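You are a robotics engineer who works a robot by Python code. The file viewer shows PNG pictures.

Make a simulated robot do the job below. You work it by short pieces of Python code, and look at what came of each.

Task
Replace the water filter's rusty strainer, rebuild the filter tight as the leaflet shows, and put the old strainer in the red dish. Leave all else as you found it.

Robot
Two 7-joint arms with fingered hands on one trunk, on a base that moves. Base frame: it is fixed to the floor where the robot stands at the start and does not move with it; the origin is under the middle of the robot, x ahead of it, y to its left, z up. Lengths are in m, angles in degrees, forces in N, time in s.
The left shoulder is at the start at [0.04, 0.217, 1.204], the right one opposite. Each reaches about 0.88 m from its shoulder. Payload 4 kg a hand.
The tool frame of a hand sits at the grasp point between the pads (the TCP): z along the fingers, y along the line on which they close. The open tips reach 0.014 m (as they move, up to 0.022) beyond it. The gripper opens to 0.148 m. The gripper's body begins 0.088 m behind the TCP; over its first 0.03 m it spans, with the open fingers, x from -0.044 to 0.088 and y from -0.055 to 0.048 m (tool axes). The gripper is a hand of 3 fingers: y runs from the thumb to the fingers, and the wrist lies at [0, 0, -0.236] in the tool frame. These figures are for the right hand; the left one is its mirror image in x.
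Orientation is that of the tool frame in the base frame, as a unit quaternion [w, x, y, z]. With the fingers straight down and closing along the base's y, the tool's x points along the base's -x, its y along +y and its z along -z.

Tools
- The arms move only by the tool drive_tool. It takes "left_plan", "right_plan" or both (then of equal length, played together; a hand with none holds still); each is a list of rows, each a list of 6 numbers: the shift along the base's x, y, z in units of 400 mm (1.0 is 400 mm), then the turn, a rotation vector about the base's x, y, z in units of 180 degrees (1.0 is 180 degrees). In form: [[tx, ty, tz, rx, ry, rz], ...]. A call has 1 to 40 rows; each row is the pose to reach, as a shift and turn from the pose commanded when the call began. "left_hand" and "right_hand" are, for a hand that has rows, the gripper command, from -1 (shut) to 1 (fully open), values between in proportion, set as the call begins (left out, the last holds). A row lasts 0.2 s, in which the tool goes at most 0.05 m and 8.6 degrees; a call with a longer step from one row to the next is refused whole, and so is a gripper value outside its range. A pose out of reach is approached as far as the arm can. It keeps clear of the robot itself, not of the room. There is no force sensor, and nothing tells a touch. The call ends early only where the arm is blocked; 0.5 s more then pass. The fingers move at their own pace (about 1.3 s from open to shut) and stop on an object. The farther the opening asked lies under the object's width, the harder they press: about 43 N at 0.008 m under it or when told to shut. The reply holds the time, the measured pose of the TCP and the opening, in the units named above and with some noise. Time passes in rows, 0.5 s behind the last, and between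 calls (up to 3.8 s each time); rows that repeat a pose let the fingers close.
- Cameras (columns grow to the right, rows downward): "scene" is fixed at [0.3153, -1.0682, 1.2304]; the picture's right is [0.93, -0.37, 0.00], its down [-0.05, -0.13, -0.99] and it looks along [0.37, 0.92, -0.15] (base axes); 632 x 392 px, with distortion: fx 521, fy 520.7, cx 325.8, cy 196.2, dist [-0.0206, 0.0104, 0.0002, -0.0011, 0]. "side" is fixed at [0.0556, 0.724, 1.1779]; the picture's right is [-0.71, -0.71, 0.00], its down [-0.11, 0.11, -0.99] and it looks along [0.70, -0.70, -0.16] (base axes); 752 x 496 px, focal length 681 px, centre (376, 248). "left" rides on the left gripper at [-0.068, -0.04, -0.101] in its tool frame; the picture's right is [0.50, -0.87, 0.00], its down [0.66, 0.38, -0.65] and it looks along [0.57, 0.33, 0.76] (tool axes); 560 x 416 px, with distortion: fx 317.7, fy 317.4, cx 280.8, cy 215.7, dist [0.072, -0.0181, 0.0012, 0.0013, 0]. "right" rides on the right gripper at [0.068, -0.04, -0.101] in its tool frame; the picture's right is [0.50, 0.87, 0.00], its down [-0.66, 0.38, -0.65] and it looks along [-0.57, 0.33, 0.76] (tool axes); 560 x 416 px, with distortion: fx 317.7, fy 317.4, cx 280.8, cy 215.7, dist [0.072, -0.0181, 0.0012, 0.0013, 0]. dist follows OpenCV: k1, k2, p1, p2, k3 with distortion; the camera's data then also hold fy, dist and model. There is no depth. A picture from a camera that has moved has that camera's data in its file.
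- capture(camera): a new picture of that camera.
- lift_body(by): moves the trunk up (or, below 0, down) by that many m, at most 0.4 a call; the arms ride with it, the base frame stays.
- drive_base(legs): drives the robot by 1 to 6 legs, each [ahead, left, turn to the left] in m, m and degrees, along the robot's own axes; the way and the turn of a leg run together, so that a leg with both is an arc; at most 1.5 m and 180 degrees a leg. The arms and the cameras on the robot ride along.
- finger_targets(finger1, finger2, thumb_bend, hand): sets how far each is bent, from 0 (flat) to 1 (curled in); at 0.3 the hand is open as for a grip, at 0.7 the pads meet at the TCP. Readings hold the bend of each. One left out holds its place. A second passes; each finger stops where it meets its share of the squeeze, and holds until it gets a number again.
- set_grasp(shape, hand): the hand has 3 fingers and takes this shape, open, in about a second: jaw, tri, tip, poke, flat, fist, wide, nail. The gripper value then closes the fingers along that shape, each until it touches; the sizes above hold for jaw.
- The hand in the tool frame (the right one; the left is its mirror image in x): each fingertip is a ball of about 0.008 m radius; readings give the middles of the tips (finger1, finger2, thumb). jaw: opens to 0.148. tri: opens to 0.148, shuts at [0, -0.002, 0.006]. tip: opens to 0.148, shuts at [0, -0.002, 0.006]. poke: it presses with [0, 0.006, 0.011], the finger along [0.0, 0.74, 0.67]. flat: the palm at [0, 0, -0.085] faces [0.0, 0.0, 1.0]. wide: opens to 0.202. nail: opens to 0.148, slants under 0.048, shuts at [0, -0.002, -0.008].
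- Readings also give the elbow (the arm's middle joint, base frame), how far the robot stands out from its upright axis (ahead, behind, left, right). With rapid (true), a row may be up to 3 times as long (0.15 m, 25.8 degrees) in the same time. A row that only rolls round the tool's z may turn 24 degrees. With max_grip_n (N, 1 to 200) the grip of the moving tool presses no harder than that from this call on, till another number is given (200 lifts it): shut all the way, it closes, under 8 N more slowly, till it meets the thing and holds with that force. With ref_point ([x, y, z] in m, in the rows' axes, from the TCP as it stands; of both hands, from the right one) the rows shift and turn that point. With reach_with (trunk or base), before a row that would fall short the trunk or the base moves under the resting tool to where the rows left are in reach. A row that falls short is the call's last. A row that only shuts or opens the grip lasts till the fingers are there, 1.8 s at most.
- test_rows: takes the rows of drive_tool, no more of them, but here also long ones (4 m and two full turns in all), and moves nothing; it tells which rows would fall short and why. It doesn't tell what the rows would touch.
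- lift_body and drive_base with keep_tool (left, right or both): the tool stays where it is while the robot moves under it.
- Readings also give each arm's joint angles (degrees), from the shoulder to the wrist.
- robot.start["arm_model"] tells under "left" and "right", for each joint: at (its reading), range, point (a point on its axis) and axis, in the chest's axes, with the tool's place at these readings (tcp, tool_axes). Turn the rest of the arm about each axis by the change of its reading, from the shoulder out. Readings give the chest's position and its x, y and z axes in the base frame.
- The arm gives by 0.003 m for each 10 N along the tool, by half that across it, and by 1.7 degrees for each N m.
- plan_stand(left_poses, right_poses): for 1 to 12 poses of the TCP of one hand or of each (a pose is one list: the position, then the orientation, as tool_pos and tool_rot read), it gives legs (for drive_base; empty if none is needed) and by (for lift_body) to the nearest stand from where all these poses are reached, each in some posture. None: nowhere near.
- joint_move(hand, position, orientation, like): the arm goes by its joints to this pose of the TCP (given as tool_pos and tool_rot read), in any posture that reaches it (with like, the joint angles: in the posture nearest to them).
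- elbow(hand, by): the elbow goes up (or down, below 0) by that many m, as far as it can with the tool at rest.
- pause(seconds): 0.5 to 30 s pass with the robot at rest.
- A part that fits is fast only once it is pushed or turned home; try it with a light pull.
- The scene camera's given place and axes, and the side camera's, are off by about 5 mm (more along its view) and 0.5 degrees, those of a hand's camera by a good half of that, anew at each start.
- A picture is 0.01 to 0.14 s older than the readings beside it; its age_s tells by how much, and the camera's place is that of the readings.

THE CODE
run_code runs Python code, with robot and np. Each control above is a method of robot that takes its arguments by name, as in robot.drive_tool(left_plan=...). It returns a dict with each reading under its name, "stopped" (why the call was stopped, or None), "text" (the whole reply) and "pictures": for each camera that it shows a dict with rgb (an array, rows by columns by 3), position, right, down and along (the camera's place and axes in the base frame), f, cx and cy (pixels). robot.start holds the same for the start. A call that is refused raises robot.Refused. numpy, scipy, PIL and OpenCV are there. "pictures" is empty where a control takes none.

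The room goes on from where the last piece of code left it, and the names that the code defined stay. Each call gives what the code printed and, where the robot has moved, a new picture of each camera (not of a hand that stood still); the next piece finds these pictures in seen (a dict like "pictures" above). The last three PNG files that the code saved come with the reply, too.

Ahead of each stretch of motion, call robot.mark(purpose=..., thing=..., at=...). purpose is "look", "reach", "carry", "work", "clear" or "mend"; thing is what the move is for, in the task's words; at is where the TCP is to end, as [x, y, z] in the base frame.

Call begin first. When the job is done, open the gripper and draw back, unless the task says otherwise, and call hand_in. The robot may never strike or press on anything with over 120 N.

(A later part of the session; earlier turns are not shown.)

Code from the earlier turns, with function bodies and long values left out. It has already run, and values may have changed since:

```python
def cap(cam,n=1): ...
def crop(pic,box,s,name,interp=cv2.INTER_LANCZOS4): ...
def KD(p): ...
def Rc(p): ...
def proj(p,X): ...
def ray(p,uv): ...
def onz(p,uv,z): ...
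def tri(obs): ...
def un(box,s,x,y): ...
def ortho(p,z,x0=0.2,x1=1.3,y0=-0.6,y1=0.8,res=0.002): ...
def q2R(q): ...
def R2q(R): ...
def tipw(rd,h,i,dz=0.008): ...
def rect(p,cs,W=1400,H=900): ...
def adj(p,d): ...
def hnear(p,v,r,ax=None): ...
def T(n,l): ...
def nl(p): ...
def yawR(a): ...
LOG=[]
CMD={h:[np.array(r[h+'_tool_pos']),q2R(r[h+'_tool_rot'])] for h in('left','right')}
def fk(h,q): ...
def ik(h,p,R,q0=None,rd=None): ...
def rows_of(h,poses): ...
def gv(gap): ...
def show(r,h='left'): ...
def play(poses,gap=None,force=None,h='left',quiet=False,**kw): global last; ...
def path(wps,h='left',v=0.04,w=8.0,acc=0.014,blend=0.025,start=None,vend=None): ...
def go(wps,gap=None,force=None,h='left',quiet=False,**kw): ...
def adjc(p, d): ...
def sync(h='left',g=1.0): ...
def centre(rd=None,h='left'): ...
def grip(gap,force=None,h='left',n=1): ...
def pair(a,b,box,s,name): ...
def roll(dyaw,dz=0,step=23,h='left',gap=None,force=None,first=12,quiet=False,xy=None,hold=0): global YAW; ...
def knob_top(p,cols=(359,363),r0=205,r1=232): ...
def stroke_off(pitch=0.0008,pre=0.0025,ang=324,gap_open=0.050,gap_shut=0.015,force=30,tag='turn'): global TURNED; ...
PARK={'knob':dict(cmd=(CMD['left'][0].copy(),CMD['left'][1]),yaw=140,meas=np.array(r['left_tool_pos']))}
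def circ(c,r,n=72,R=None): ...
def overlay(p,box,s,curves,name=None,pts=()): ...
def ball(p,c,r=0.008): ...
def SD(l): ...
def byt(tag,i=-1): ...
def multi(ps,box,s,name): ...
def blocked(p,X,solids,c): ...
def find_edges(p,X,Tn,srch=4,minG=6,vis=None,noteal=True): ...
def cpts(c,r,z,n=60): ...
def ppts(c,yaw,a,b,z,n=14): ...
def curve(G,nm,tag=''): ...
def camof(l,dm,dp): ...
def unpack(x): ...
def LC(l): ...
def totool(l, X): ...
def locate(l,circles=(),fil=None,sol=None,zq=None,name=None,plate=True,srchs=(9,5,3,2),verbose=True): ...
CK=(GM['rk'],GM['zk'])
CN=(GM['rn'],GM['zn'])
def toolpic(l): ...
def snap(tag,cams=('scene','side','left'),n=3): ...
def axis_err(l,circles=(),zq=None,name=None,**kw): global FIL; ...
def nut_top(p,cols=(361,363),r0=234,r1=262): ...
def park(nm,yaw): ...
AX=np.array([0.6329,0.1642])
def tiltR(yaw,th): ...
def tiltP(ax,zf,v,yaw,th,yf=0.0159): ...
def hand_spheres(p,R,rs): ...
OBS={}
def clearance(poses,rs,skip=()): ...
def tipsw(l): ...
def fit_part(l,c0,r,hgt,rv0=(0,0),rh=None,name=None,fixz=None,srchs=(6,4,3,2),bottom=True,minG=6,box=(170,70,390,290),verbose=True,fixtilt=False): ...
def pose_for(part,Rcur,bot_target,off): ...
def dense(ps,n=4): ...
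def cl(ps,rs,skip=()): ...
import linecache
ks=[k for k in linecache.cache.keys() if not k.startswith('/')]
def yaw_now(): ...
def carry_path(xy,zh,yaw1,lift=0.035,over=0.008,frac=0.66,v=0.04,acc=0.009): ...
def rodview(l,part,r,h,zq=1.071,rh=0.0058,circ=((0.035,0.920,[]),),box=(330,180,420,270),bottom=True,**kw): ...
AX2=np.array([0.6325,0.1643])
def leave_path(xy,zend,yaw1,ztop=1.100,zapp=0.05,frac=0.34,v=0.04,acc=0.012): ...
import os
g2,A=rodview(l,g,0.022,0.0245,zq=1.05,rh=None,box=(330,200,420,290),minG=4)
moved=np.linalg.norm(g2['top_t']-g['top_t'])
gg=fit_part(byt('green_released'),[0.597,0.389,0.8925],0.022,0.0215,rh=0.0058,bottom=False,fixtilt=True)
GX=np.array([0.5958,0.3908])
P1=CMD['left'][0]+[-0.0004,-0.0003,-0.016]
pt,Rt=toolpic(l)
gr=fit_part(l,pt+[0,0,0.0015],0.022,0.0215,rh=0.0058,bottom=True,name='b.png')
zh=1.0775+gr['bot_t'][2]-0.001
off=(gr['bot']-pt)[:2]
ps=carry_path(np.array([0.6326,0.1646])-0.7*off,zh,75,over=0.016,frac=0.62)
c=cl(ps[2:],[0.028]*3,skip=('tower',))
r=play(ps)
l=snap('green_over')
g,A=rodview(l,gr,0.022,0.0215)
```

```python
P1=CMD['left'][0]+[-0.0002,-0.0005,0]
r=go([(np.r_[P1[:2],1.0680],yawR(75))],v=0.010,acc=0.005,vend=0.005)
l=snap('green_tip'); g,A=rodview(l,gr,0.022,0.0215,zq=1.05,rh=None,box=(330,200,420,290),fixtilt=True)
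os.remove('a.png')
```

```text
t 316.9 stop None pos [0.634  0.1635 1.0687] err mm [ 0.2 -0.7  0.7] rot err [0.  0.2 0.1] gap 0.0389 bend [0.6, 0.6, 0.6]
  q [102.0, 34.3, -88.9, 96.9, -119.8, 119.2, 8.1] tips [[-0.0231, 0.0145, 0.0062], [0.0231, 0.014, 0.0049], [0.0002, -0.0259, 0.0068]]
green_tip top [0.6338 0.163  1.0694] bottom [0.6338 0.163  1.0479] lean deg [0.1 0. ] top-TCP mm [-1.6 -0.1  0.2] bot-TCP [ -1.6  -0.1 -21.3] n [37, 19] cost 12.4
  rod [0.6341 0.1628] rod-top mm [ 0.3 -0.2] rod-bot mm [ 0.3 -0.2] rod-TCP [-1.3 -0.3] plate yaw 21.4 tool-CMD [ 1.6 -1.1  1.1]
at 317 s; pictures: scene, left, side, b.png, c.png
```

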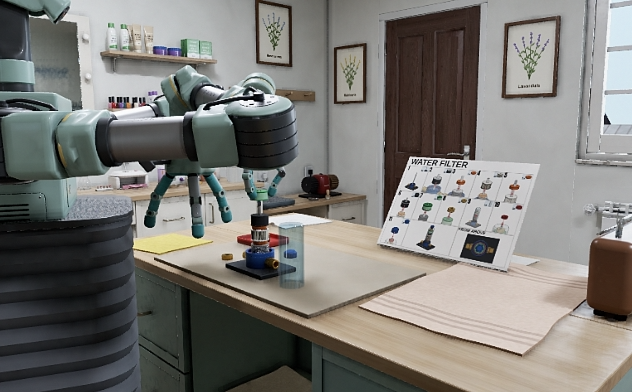

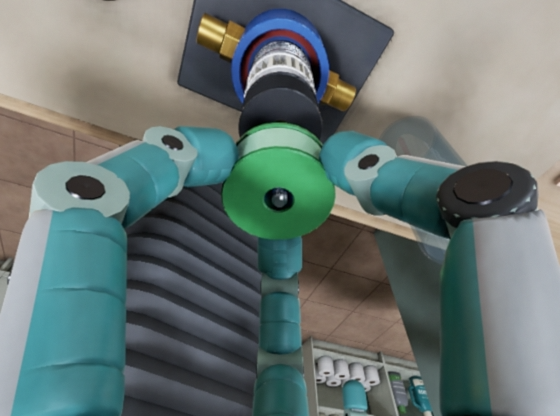

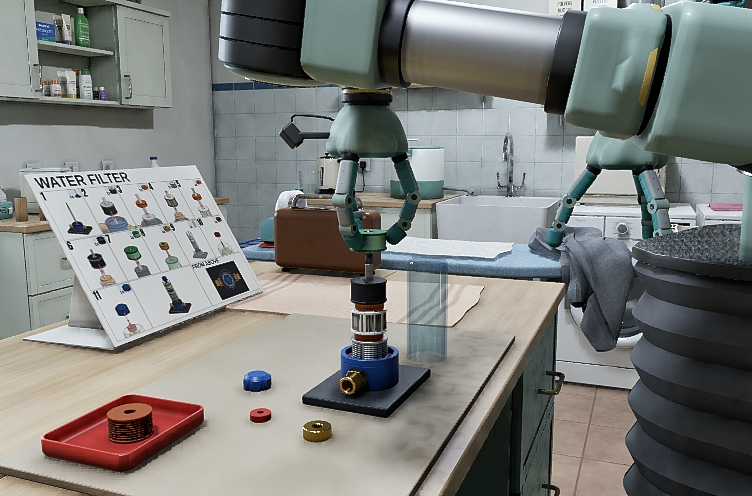

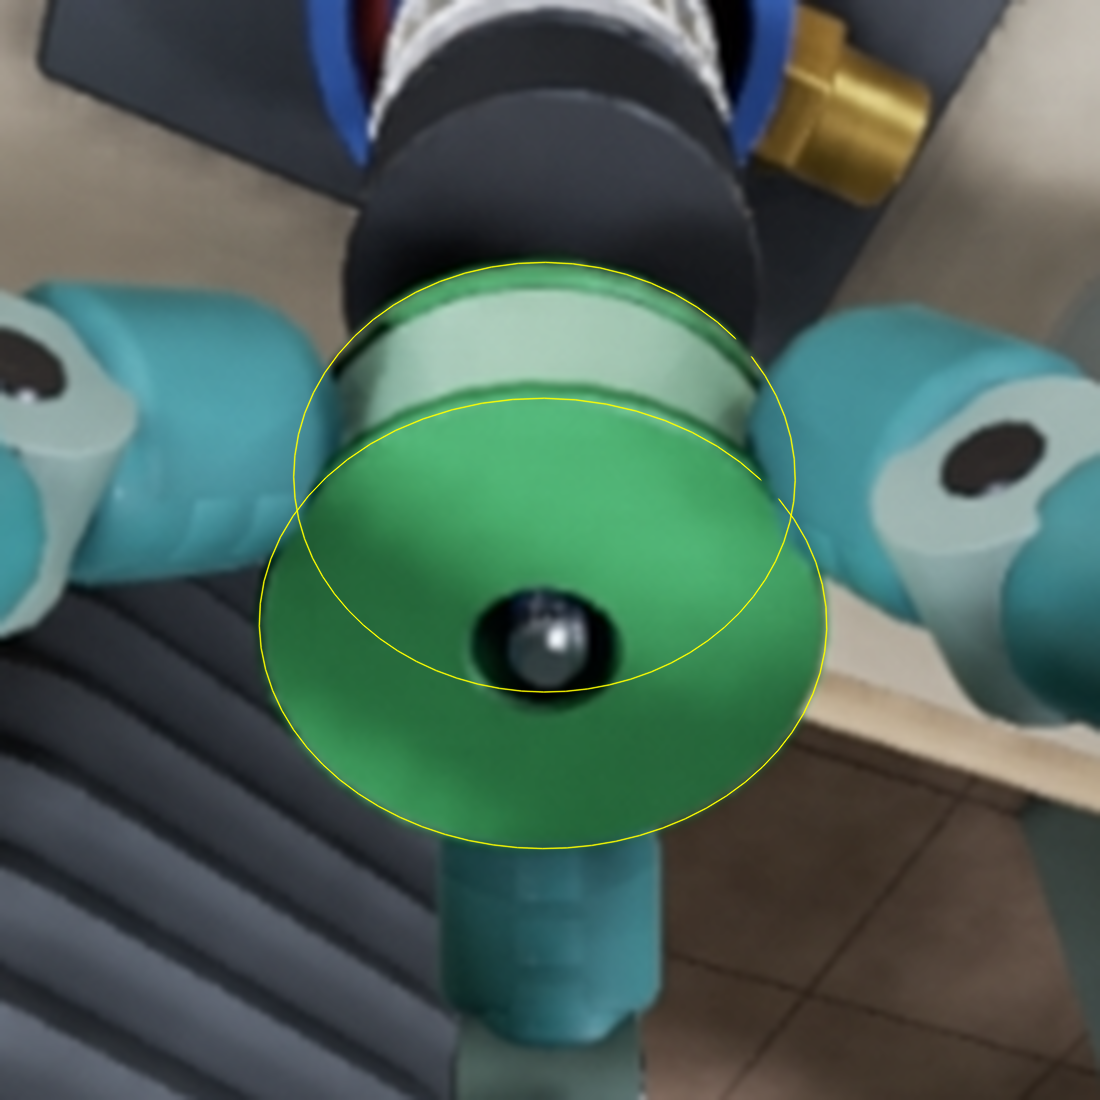

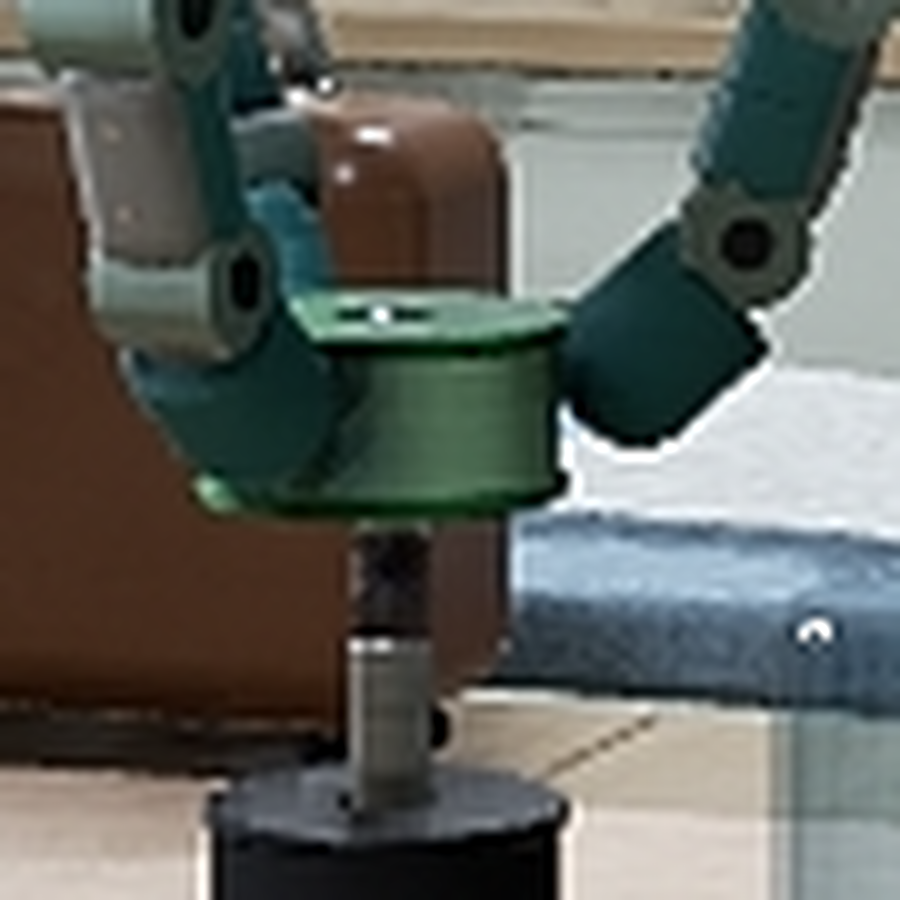

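```python
P1=CMD['left'][0]+[-0.0003,-0.0005,0]
r=play([(P1+[0,0,-dz],yawR(75)) for dz in (0.001,0.004,0.009,0.017,0.026,0.033,0.0372)])
l=snap('green_low2'); g2,A=rodview(l,g,0.022,0.0215,zq=1.02,rh=None,fixtilt=True)
assert np.linalg.norm(g2['top_t']-g['top_t'])<0.002
robot.mark(purpose='clear',thing='green disc',at=[float(a) for a in CMD['left'][0]])
r=grip(0.060,force=13)
l=snap('green_seated')
multi([byt('at_green')['side'],byt('green_low2')['side'],l['side']],(330,235,410,365),6,'c.png')
os.remove('a.png')
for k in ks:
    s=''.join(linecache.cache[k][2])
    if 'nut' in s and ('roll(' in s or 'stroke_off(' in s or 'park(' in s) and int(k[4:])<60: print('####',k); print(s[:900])
```

```text
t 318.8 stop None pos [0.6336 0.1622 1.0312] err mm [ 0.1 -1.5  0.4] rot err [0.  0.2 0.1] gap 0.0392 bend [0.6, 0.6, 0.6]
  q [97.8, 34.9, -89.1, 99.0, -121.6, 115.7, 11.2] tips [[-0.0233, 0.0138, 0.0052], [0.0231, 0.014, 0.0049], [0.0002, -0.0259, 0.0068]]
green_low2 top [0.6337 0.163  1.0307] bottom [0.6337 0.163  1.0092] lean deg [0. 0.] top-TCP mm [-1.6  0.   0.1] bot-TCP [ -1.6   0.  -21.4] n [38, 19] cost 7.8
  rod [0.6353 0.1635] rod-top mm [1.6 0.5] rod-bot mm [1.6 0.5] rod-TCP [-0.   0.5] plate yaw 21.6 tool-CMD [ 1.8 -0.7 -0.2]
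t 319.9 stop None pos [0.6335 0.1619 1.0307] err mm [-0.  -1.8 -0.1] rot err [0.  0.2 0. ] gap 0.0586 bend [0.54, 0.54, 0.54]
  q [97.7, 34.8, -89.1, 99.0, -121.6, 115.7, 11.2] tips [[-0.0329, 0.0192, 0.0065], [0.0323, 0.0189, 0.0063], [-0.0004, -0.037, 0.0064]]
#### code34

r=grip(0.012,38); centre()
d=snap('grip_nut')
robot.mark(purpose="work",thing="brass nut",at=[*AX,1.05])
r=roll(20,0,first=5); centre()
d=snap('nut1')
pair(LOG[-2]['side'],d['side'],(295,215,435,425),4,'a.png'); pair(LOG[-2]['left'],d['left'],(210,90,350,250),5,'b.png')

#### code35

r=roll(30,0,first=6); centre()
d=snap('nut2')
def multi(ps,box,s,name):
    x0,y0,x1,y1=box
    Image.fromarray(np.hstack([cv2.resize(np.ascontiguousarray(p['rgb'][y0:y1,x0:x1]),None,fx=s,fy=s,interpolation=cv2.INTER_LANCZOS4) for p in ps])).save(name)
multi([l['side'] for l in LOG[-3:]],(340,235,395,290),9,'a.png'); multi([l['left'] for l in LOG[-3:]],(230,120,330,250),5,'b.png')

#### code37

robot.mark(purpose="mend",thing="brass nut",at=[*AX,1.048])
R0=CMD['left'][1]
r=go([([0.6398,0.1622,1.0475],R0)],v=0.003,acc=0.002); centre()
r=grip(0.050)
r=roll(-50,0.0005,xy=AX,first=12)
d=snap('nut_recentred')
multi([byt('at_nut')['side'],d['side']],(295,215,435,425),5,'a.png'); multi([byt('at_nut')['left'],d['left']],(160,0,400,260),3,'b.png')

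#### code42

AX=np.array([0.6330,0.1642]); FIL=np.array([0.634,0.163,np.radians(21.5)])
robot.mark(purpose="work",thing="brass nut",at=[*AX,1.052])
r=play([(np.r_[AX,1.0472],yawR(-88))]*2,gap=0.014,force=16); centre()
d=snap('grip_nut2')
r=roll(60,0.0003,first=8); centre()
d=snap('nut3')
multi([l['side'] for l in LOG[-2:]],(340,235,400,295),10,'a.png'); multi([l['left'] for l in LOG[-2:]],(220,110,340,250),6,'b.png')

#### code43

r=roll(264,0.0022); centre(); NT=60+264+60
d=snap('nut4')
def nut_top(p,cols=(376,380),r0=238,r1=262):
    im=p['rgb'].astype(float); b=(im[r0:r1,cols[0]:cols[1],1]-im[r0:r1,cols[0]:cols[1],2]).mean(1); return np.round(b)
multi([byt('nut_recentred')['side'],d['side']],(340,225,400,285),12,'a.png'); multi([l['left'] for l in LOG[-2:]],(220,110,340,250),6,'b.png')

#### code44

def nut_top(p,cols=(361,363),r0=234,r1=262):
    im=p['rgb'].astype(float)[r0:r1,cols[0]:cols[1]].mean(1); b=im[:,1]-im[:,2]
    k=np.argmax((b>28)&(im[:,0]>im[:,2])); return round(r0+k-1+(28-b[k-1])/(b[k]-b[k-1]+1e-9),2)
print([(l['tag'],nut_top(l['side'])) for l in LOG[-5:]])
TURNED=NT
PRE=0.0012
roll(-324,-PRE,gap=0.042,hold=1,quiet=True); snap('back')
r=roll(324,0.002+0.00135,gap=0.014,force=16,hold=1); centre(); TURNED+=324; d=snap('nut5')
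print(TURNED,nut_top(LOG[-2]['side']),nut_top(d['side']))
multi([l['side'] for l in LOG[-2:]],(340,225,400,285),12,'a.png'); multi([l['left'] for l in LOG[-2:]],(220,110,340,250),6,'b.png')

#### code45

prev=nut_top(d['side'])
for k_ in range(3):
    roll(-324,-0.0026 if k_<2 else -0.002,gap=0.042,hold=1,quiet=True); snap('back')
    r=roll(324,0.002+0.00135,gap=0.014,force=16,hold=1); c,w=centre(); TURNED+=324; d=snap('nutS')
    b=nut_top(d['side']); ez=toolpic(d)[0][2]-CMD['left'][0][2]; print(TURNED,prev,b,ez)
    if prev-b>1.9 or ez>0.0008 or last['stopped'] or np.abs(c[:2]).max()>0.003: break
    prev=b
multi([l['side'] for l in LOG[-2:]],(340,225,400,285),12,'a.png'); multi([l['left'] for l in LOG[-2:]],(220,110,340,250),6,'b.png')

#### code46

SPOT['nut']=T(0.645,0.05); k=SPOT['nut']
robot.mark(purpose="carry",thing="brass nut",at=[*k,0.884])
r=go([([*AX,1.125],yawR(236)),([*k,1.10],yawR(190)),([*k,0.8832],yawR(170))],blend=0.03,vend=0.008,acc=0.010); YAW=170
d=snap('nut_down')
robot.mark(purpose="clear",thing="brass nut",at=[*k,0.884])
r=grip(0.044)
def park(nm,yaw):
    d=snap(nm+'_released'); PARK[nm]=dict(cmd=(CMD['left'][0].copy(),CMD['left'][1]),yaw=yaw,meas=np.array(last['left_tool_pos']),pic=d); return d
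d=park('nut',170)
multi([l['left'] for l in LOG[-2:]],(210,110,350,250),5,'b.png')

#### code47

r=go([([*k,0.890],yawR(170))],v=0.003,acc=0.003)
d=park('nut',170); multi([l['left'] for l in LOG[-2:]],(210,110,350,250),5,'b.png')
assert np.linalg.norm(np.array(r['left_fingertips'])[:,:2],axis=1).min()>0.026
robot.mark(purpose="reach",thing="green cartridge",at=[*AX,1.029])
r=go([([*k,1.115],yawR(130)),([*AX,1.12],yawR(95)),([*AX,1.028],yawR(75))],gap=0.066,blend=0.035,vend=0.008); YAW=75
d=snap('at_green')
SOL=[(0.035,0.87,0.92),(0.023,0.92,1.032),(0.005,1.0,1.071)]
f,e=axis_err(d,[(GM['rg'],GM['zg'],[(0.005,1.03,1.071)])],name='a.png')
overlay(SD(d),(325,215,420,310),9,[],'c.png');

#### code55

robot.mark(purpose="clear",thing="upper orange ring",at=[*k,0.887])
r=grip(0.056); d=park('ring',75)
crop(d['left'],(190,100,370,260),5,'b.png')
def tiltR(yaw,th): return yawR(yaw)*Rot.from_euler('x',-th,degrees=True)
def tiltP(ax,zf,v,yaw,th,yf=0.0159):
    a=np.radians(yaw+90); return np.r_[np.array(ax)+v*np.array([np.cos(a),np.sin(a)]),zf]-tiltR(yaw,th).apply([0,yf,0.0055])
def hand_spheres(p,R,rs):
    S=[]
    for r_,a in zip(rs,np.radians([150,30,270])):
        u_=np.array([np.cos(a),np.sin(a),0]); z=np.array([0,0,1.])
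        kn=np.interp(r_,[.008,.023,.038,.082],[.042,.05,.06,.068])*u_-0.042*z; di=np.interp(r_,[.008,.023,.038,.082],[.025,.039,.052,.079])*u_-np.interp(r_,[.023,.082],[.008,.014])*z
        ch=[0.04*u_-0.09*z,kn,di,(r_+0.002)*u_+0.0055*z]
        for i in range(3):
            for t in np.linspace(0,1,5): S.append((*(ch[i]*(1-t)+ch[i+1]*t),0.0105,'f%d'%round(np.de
at 320 s; pictures: scene, left, side, b.png, c.png
```

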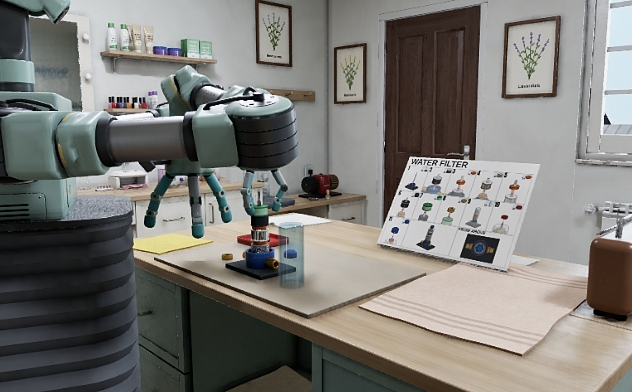

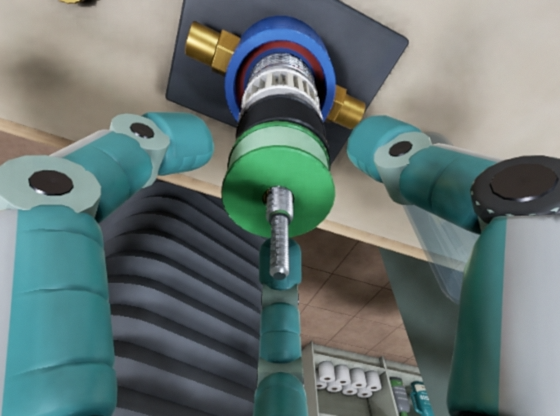

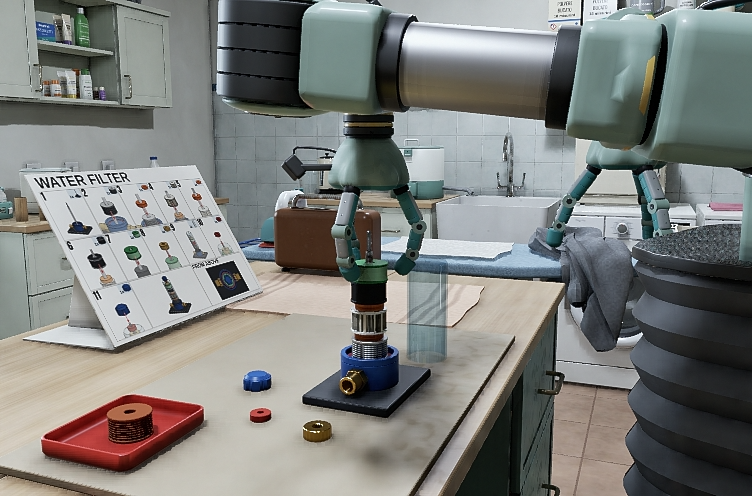

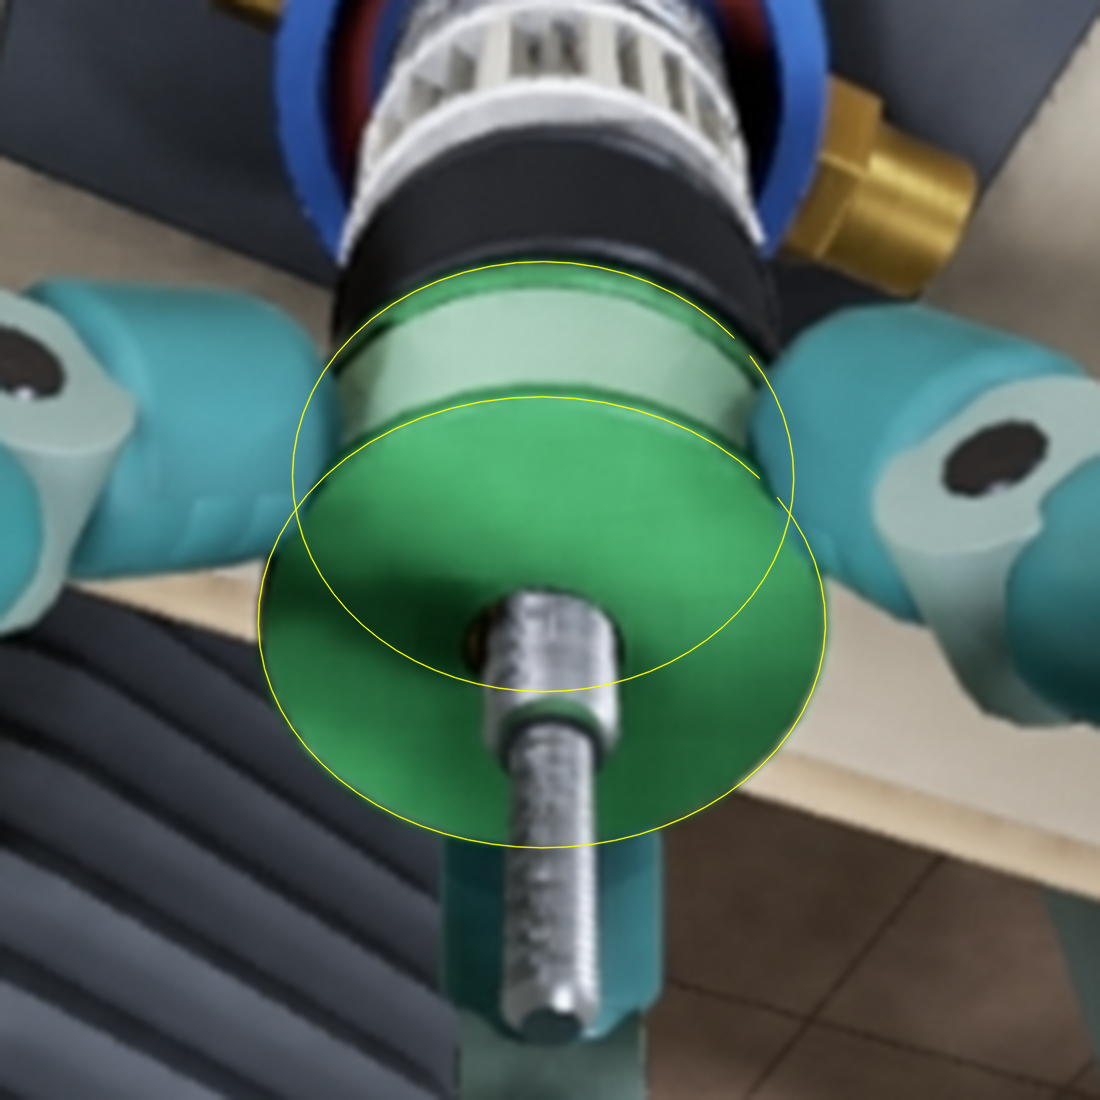

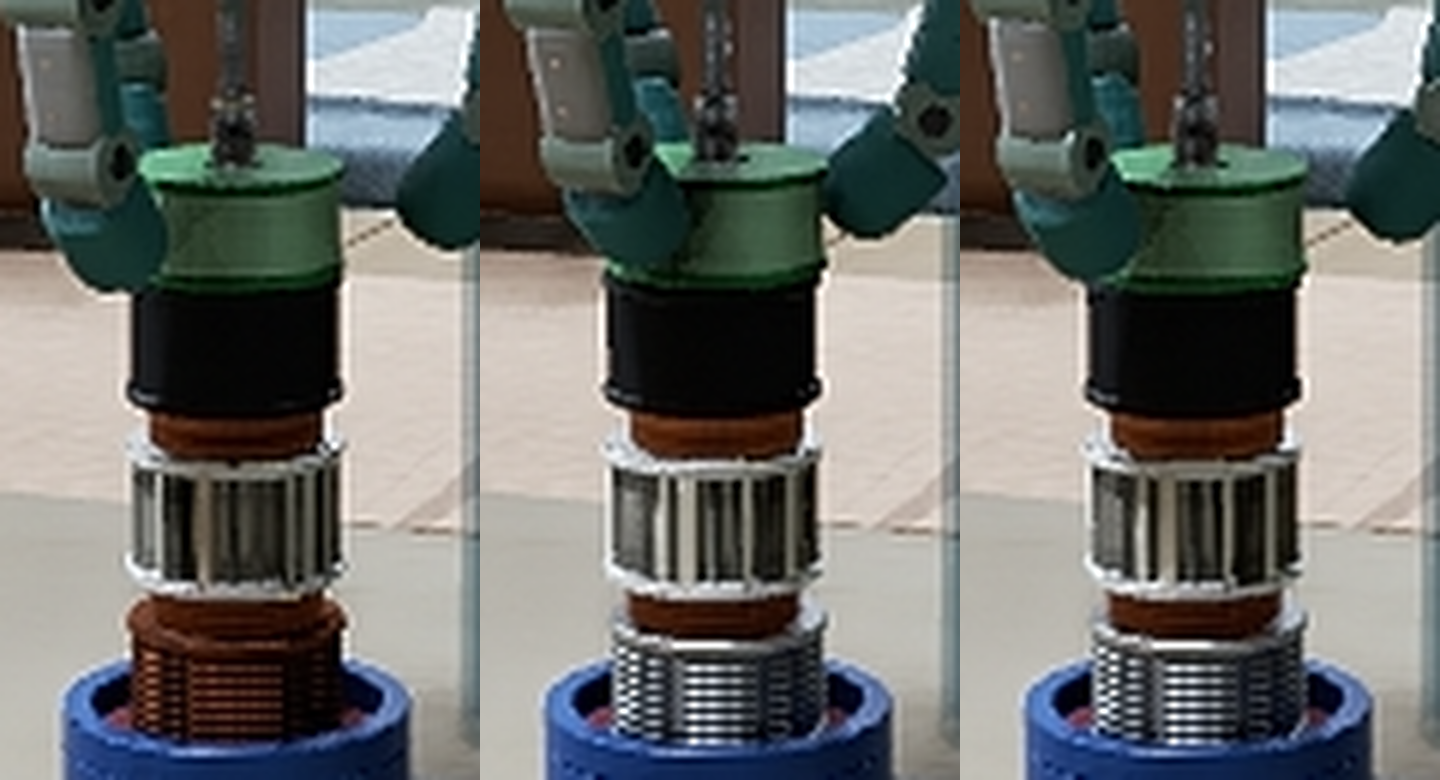

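```python
for i,l in enumerate(LOG):
    if 18<=i<=49 and ('nut' in l['tag'] or l['tag']=='back'):
        rd=l['rd']; t=np.array(rd['left_fingertips']); ang=np.degrees(np.arctan2(t[:,1],t[:,0]))
        x=l['cmd'][1].apply([0,1,0]); yw=np.degrees(np.arctan2(x[1],x[0]))-90
        print(i,l['tag'],'cmd',l['cmd'][0],'yaw',round(yw),'z',round(toolpic(l)[0][2],4),'gap',rd['left_finger_gap'],'ang',np.round(ang,1),'r',np.round(np.hypot(t[:,0],t[:,1])*1000,1),'top',nut_top(l['side']))
print(CN,CK)
l=PARK['nut']['pic']; pt,Rt=toolpic(l); nt=fit_part(l,np.r_[pt[:2],0.883],0.0146,0.012,rh=0.005,bottom=False,fixtilt=True,name='a.png',srchs=(9,5,3,2)); print(l['cmd'][0])
multi([l['side'] for l in LOG if l['tag'] in('at_nut','nut_recentred')],(340,225,400,285),12,'c.png')
```

```text
Traceback (most recent call last):
  File "code118", line 4, in <module>
    x=l['cmd'][1].apply([0,1,0]); yw=np.degrees(np.arctan2(x[1],x[0]))-90
      ~^^^^^^^
KeyError: 'cmd'
at 320 s; pictures: none, as the robot has not moved
```

```python
for i,l in enumerate(LOG):
    if i<=49:
        rd=l['rd']; t=np.array(rd['left_fingertips']); ang=np.degrees(np.arctan2(t[:,1],t[:,0]))
        x=q2R(rd['left_tool_rot']).apply([0,1,0]); yw=np.degrees(np.arctan2(x[1],x[0]))-90
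        print(i,l['tag'],'cmdz',round(l['cmd'][0][2],4) if 'cmd' in l else None,'yaw',round(yw),'pos',rd['left_tool_pos'],'gap',rd['left_finger_gap'],'ang',np.round(ang,1),'r',np.round(np.hypot(t[:,0],t[:,1])*1000,1),'top',(nut_top(l['side']) if i>26 else round(knob_top(l['side']),2)) if 'side' in l else None)
print(CN,CK)
l=PARK['nut']['pic']; pt,Rt=toolpic(l); nt=fit_part(l,np.r_[pt[:2],0.883],0.0146,0.012,rh=0.005,bottom=False,fixtilt=True,name='a.png',srchs=(9,5,3,2)); print(l['cmd'][0])
multi([l['side'] for l in LOG if l['tag'] in('at_nut','nut_recentred')],(340,225,400,285),12,'c.png')
```

```text
0 after_drive cmdz None yaw 0 pos [0.4821, 0.2789, 1.1373] gap 0.148 ang [150.3  29.3 -89.6] r [82.2 82.1 82.2] top 221.4
1 hover_knob cmdz None yaw -85 pos [0.6359, 0.1619, 1.1181] gap 0.0601 ang [150.2  28.9 -89.1] r [38.8 38.  37.9] top 221.37
2 grip_knob cmdz None yaw -90 pos [0.6326, 0.1661, 1.0738] gap 0.0302 ang [146.8  31.7 -89.4] r [23.8 21.9 20.6] top 221.47
3 turn1 cmdz None yaw -74 pos [0.6321, 0.1657, 1.0736] gap 0.0304 ang [146.8  29.2 -88.9] r [23.8 20.7 20.5] top 205.18
4 turn2 cmdz None yaw -270 pos [0.6351, 0.1638, 1.0736] gap 0.0306 ang [149.7  36.  -88.9] r [24.2 20.3 20.5] top 207.93
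5 turn3 cmdz None yaw -122 pos [0.6353, 0.1678, 1.0733] gap 0.0306 ang [149.6  36.  -89.5] r [22.5 20.3 21.3] top 220.88
6 back1 cmdz None yaw -86 pos [0.6348, 0.164, 1.0755] gap 0.0516 ang [149.4  29.3 -89.6] r [31.5 34.1 32.6] top 220.73
7 turn4 cmdz None yaw -122 pos [0.6349, 0.1656, 1.076] gap 0.0317 ang [149.1  29.9 -88.1] r [22.6 22.  21.6] top 220.24
8 back cmdz None yaw -86 pos [0.6339, 0.1637, 1.0754] gap 0.0509 ang [147.8  29.1 -90.7] r [32.6 34.1 32.4] top 220.03
9 turn cmdz None yaw -122 pos [0.6346, 0.1654, 1.0745] gap 0.0314 ang [147.2  28.7 -90.5] r [21.8 21.9 21.3] top 219.26
10 back cmdz None yaw -86 pos [0.6352, 0.1646, 1.0762] gap 0.0495 ang [148.7  29.  -90.7] r [32.5 32.2 33.3] top 219.22
11 turn cmdz None yaw -122 pos [0.6354, 0.1655, 1.0759] gap 0.0329 ang [153.5  31.5 -89.2] r [22.7 22.4 21.7] top 218.4
12 back cmdz None yaw -86 pos [0.6343, 0.1637, 1.0781] gap 0.0506 ang [149.8  29.7 -91. ] r [32.2 31.9 32.8] top 218.45
13 turn cmdz None yaw -122 pos [0.6344, 0.1654, 1.0807] gap 0.033 ang [149.4  28.2 -90.5] r [22.2 21.8 22.3] top 214.97
14 knob_low cmdz None yaw -220 pos [0.7402, 0.253, 0.8947] gap 0.0331 ang [153.2  26.2 -89.5] r [22.  21.5 22.6] top 205.68
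15 knob_down cmdz None yaw -220 pos [0.7397, 0.2533, 0.8838] gap 0.033 ang [153.2  26.2 -89.5] r [22.  21.5 22.6] top 205.71
16 knob_released cmdz None yaw -220 pos [0.7397, 0.2525, 0.8848] gap 0.0499 ang [151.6  29.4 -89.8] r [32.2 33.6 33.6] top 205.73
17 at_washer cmdz None yaw 75 pos [0.635, 0.1646, 1.07] gap 0.0494 ang [151.6  29.3 -90.7] r [32.2 31.7 32.3] top 200.76
18 grip_washer cmdz None yaw 75 pos [0.6336, 0.165, 1.069] gap 0.022 ang [149.7  28.3 -90.3] r [17.3 17.7 18.4] top 218.15
19 lift_washer cmdz None yaw 75 pos [0.6341, 0.1644, 1.074] gap 0.022 ang [149.7  28.3 -91.4] r [17.3 17.7 16.9] top 214.12
20 lift_washer2 cmdz None yaw 75 pos [0.6341, 0.1644, 1.074] gap 0.022 ang [149.7  28.3 -91.4] r [17.3 17.7 16.9] top 214.19
21 lift_washer2 cmdz None yaw 75 pos [0.6333, 0.1652, 1.0809] gap 0.0231 ang [149.7  28.3 -90. ] r [17.3 17.7 18.9] top 207.64
22 washer_down cmdz None yaw 75 pos [0.6557, 0.311, 0.8853] gap 0.0231 ang [149.7  28.3 -90. ] r [17.3 17.7 18.9] top 205.69
23 washer_released cmdz None yaw 75 pos [0.6558, 0.3108, 0.8861] gap 0.0403 ang [150.3  29.5 -91.8] r [28.9 28.8 28.7] top 205.7
24 at_bowl cmdz None yaw 75 pos [0.6331, 0.165, 1.0396] gap 0.0794 ang [150.4  30.2 -90.4] r [48.1 47.7 47.7] top 205.78
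25 grip_bowl cmdz None yaw 75 pos [0.6332, 0.1652, 1.0414] gap 0.0518 ang [151.7  31.4 -89.1] r [34.6 32.4 33.2] top 205.71
26 lift_bowl cmdz None yaw 75 pos [0.6348, 0.1646, 1.0672] gap 0.0517 ang [151.7  30.9 -89.1] r [34.6 31.9 33.2] top 203.62
27 bowl_down cmdz None yaw 75 pos [0.6673, 0.0128, 1.0002] gap 0.0517 ang [151.7  30.9 -89.1] r [34.6 31.9 33.2] top 252.06
28 bowl_down2 cmdz None yaw 75 pos [0.6668, 0.0141, 0.9982] gap 0.0517 ang [151.7  30.9 -89.1] r [34.6 31.9 33.2] top 251.75
29 bowl_released cmdz None yaw 75 pos [0.667, 0.0121, 0.9964] gap 0.0775 ang [151.1  29.9 -90.4] r [47.3 46.9 46.6] top 252.0
30 at_nut cmdz None yaw -88 pos [0.6347, 0.1641, 1.0485] gap 0.047 ang [148.7  29.2 -88. ] r [31.  32.  31.9] top 252.55
31 grip_nut cmdz None yaw -88 pos [0.6345, 0.1649, 1.0469] gap 0.0228 ang [145.2  30.2 -90.3] r [18.  19.9 18.5] top 252.71
32 nut1 cmdz None yaw -68 pos [0.6346, 0.1644, 1.0472] gap 0.0228 ang [160.2  45.4 -90.3] r [18.6 19.4 18.5] top 254.2
33 nut2 cmdz None yaw -38 pos [0.6385, 0.161, 1.0494] gap 0.0233 ang [ 95.1   5.9 -90.3] r [14.8 26.1 18.5] top 217.67
34 nut_open cmdz None yaw -38 pos [0.639, 0.1601, 1.0492] gap 0.0501 ang [149.9  30.4 -89.1] r [31.9 34.  32.8] top 235.92
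35 nut_recentred cmdz 1.048 yaw -88 pos [0.6317, 0.1641, 1.0505] gap 0.0501 ang [149.9  30.4 -89.1] r [31.9 34.  32.8] top 252.08
36 grip_nut2 cmdz 1.0472 yaw -88 pos [0.6335, 0.164, 1.0483] gap 0.0237 ang [148.9  30.9 -90.6] r [19.7 19.7 19.5] top 252.22
37 nut3 cmdz 1.0475 yaw -28 pos [0.633, 0.1641, 1.0484] gap 0.0234 ang [146.8  26.4 -90.6] r [19.  18.6 19.5] top 239.57
38 nut4 cmdz 1.0497 yaw -124 pos [0.6325, 0.1628, 1.05] gap 0.0227 ang [149.5  32.3 -90.6] r [19.7 19.3 19.5] top 250.33
39 back cmdz 1.0485 yaw -88 pos [0.6324, 0.1633, 1.0502] gap 0.0413 ang [148.2  26.6 -89.8] r [29.2 28.6 29.4] top 250.75
40 nut5 cmdz 1.0518 yaw -124 pos [0.6329, 0.1638, 1.0513] gap 0.0274 ang [149.4  29.1 -90. ] r [20.4 17.5 20. ] top 248.64
41 back cmdz 1.0492 yaw -88 pos [0.6335, 0.164, 1.0491] gap 0.0424 ang [149.9  27.3 -91. ] r [28.5 28.8 29.4] top 249.62
42 nutS cmdz 1.0526 yaw -124 pos [0.6332, 0.163, 1.0507] gap 0.0285 ang [152.3  27.8 -92.6] r [20.7 18.4 20.1] top 247.53
43 back cmdz 1.05 yaw -88 pos [0.6328, 0.163, 1.0503] gap 0.0407 ang [151.3  27.6 -89.4] r [28.3 28.1 29.2] top 248.39
44 nutS cmdz 1.0533 yaw -124 pos [0.6331, 0.1631, 1.0511] gap 0.0269 ang [150.6  32.1 -90.6] r [20.6 18.6 20.4] top 246.29
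45 back cmdz 1.0513 yaw -88 pos [0.6328, 0.163, 1.0527] gap 0.043 ang [150.2  29.1 -90.8] r [28.6 28.2 29.2] top 247.6
46 nutS cmdz 1.0547 yaw -124 pos [0.6338, 0.1631, 1.0549] gap 0.0292 ang [150.3  28.9 -89.7] r [19.8 18.4 20.8] top 242.21
47 nut_down cmdz 0.8832 yaw -190 pos [0.576, 0.2931, 0.8827] gap 0.0296 ang [152.5  28.9 -89.7] r [19.5 18.4 20.8] top 233.51
48 nut_released cmdz 0.8832 yaw -190 pos [0.577, 0.2933, 0.8836] gap 0.0403 ang [151.1  28.5 -91.2] r [19.4 17.  24. ] top 233.45
49 nut_released cmdz 0.89 yaw -190 pos [0.5759, 0.2933, 0.8901] gap 0.0449 ang [150.   27.8 -89.8] r [30.8 30.9 29.9] top 233.47
(np.float64(0.014555731741732969), np.float64(1.0438172701011863)) (np.float64(0.011681433609580936), np.float64(1.0798356638451272))
nut_released top [0.5772 0.2963 0.8818] bottom [0.5772 0.2963 0.8698] lean deg [0. 0.] top-TCP mm [-1.   2.2 -8.9] bot-TCP [ -1.    2.2 -20.9] n [52, 16] cost 26.2
[0.5757 0.295  0.89  ]
at 320 s; pictures: a.png, c.png
```

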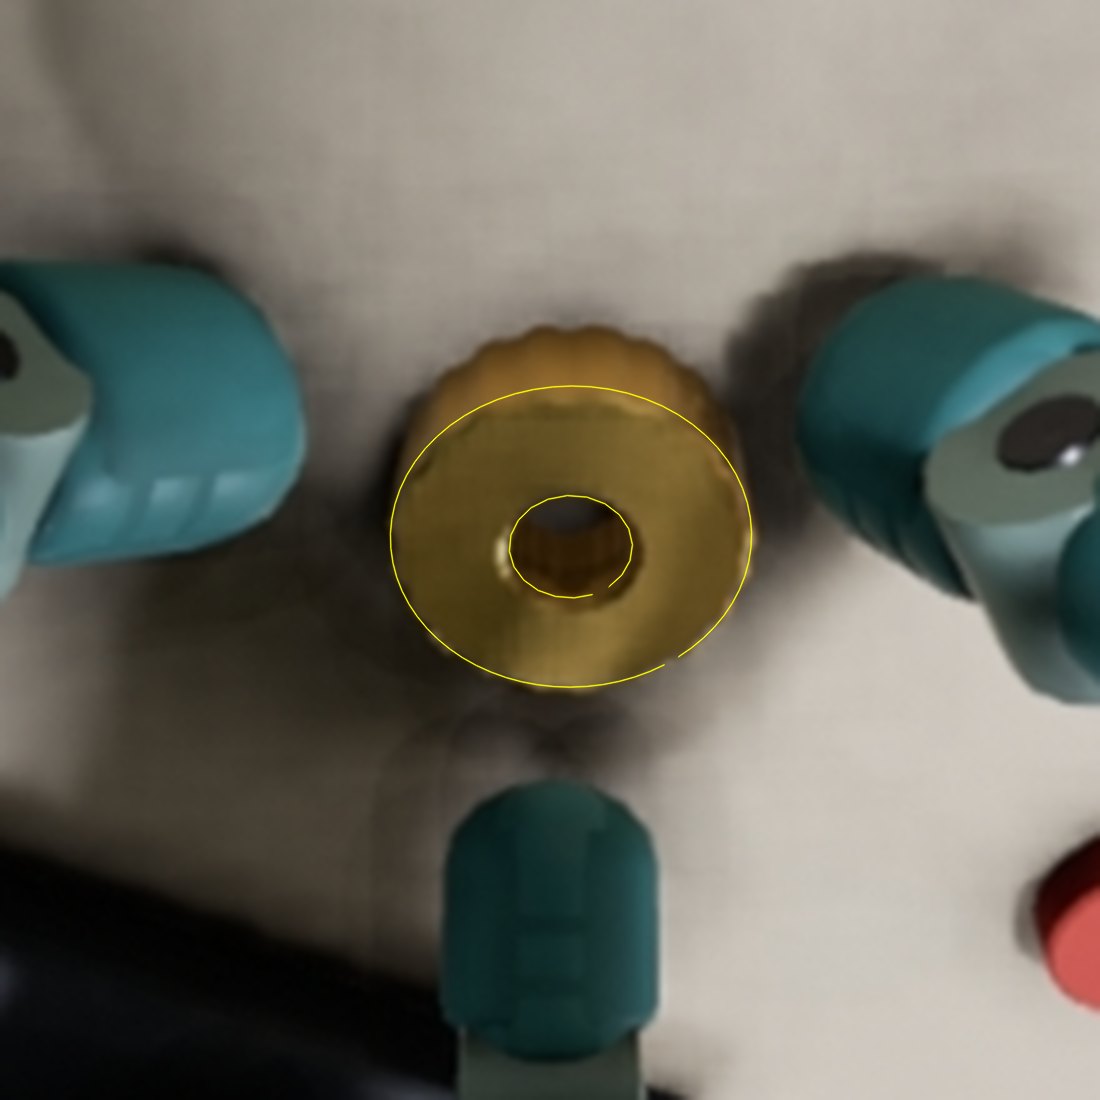

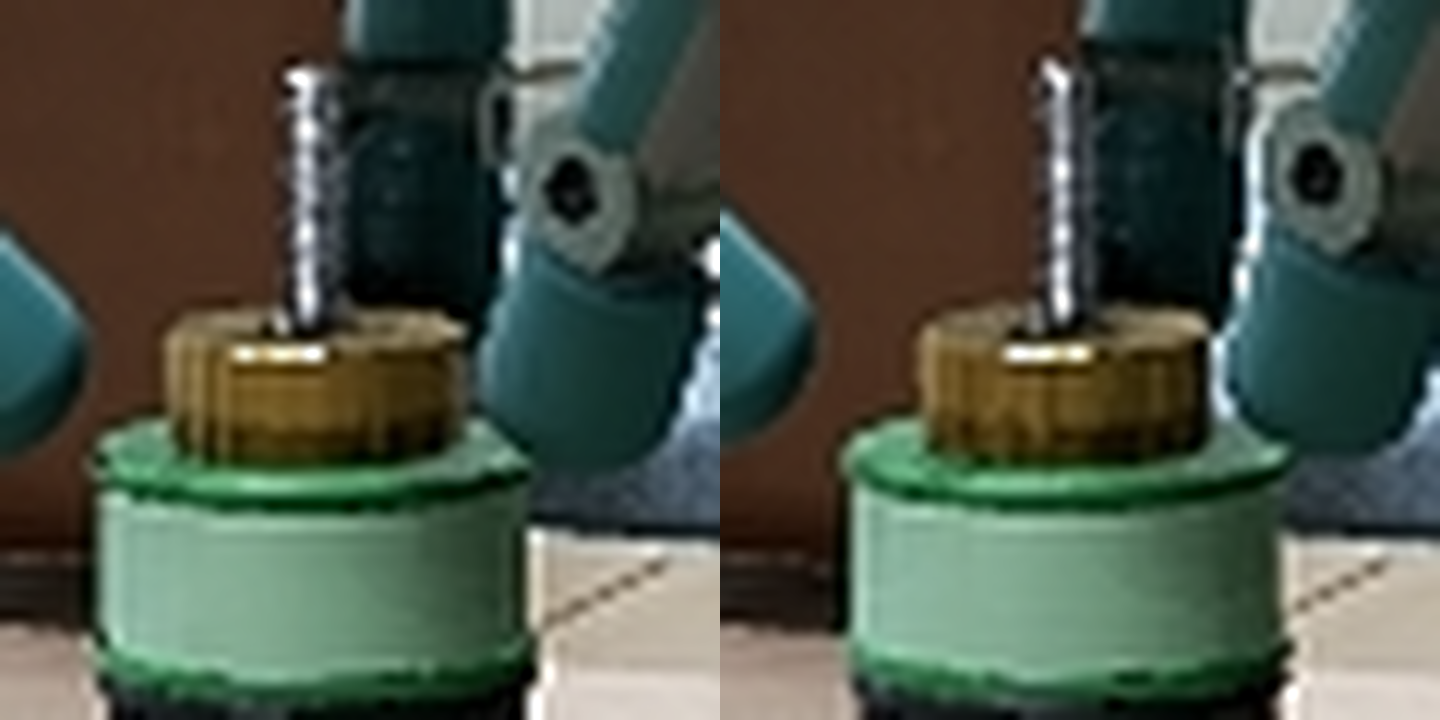

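```python
OBS['stack']=(AX,0.0225,1.032); OBS.pop('tower',None)
NXY=np.array([0.5750,0.2968])
ps=leave_path(NXY,0.900,75,frac=0.55); c=cl(ps[1:],[0.037]*3); print(len(ps),c)
assert c.get('tip',(99,))[0]>8 and c['stack'][0]>4
robot.mark(purpose='reach',thing='brass nut',at=[*map(float,NXY),0.885])
r=play(ps[:3],quiet=True); r=play(ps[3:],gap=0.046,force=14)
l=snap('over_nut'); pt,Rt=toolpic(l); print(pt-CMD['left'][0])
nt=fit_part(l,nt['top']+[0,0,0.001],0.0146,0.012,rh=0.0053,bottom=False,fixtilt=True,name='a.png',srchs=(9,5,3,2))
```

```text
13 {'mat': (13.0, 35, 'f150'), 'rod': (22.8, 0, 'f150'), 'tip': (23.8, 7, 'f270'), 'plate': (26.2, 35, 'f270'), 'nut': (14.7, 35, 'f270'), 'washer': (29.9, 35, 'f270'), 'stack': (5.5, 0, 'f150')}
t 324.0 stop None pos [0.5745 0.2951 0.9024] err mm [-0.5 -1.7  2.4] rot err [-0.   0.3  0.1] gap 0.0454 bend [0.58, 0.58, 0.58]
  q [83.8, 56.9, -93.7, 112.2, -127.5, 100.1, 10.2] tips [[-0.0272, 0.0143, 0.0064], [0.0256, 0.0146, 0.0057], [-0.0001, -0.0317, 0.0055]]
[ 0.0006 -0.0025  0.0022]
over_nut top [0.5767 0.2957 0.8826] bottom [0.5767 0.2957 0.8706] lean deg [-0.  0.] top-TCP mm [  1.2   1.4 -19.6] bot-TCP [  1.2   1.4 -31.6] n [51, 17] cost 16.3
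at 324 s; pictures: scene, left, side, a.png
```

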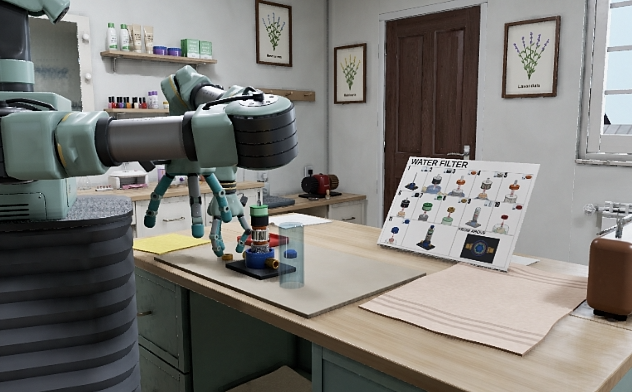

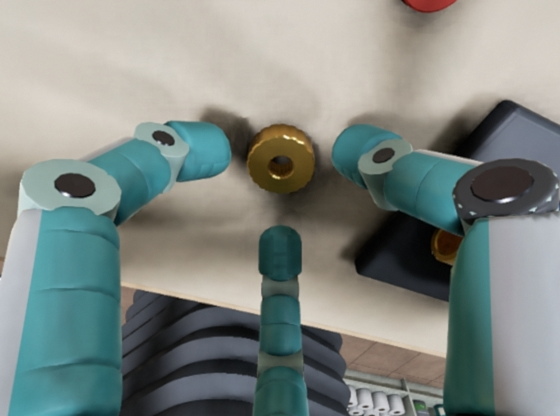

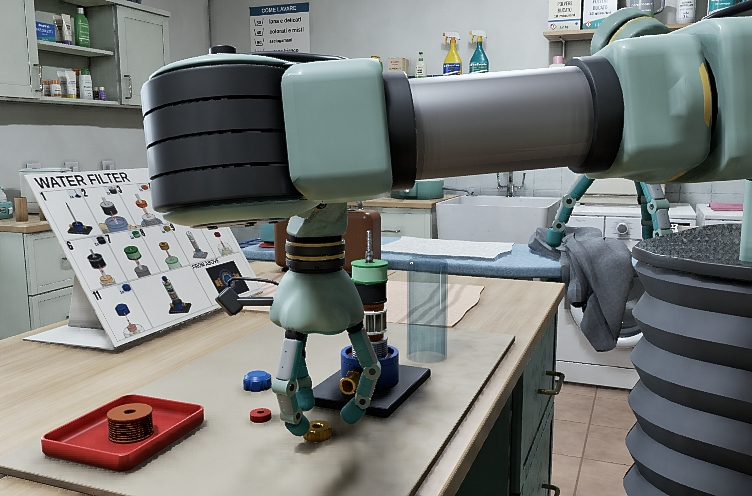

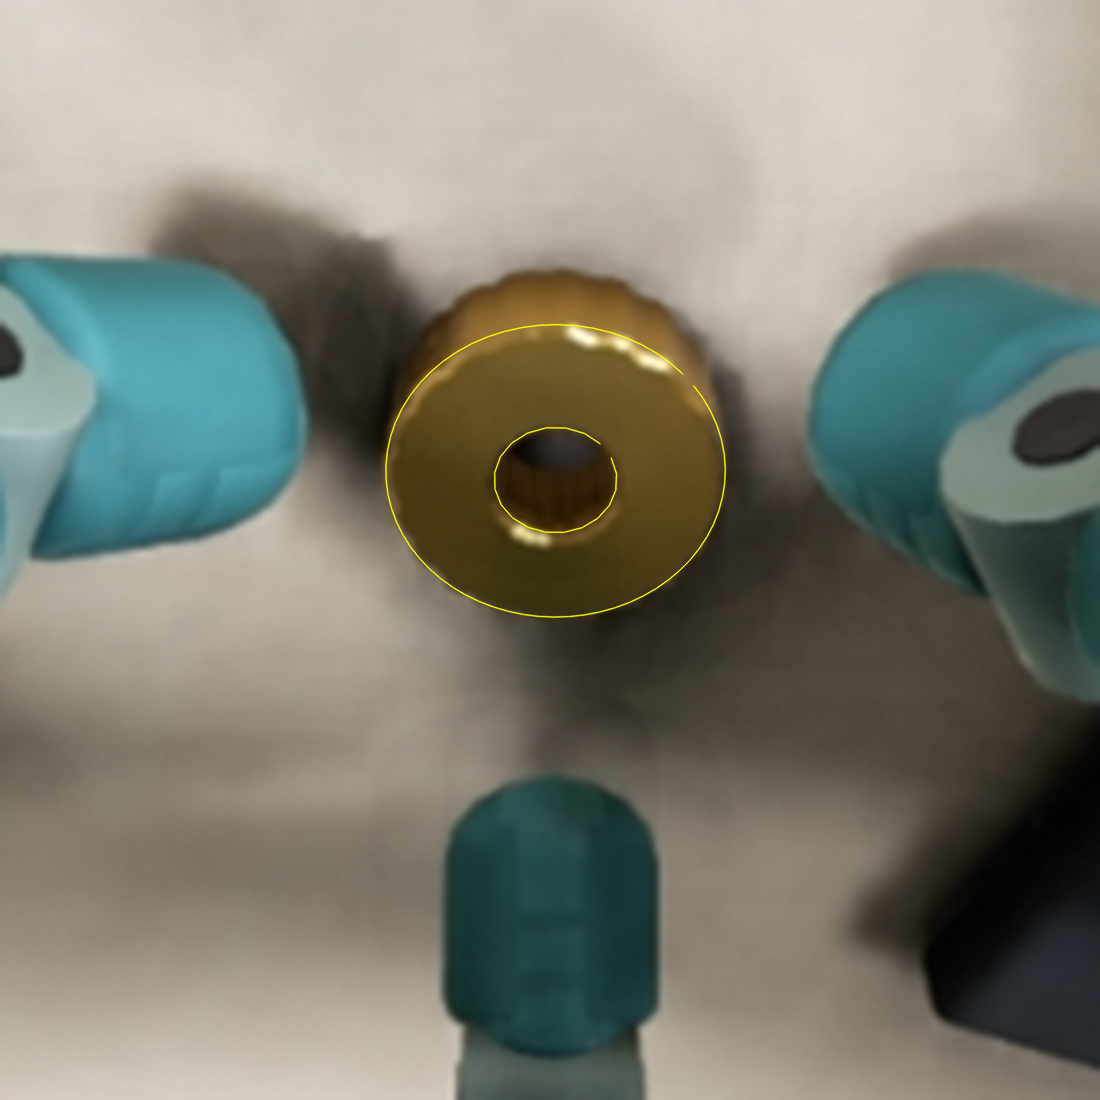

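```python
P1=CMD['left'][0]+[0.0006,0.0005,-0.0155]
r=go([(P1,yawR(75))],v=0.008,acc=0.006,vend=0.004,quiet=True)
l=snap('at_nut2'); nt=fit_part(l,nt['top'],0.0146,0.012,rh=0.0053,bottom=False,fixtilt=True)
d_=nt['top']-toolpic(l)[0]
if -0.0055<d_[2]<-0.0025 and np.linalg.norm(d_[:2])<0.002:
    r=grip(0.014,force=14)
    l=snap('grip_nut3'); centre()
    nt=fit_part(l,nt['top'],0.0146,0.012,rh=0.0053,bottom=False,name='a.png')
```

```text
at_nut2 top [0.5754 0.2939 0.88  ] bottom [0.5754 0.2939 0.868 ] lean deg [-0. -0.] top-TCP mm [-1.7 -0.8 -6.9] bot-TCP [ -1.7  -0.8 -18.9] n [58, 19] cost 35.1
at 325 s; pictures: scene, left, side
```

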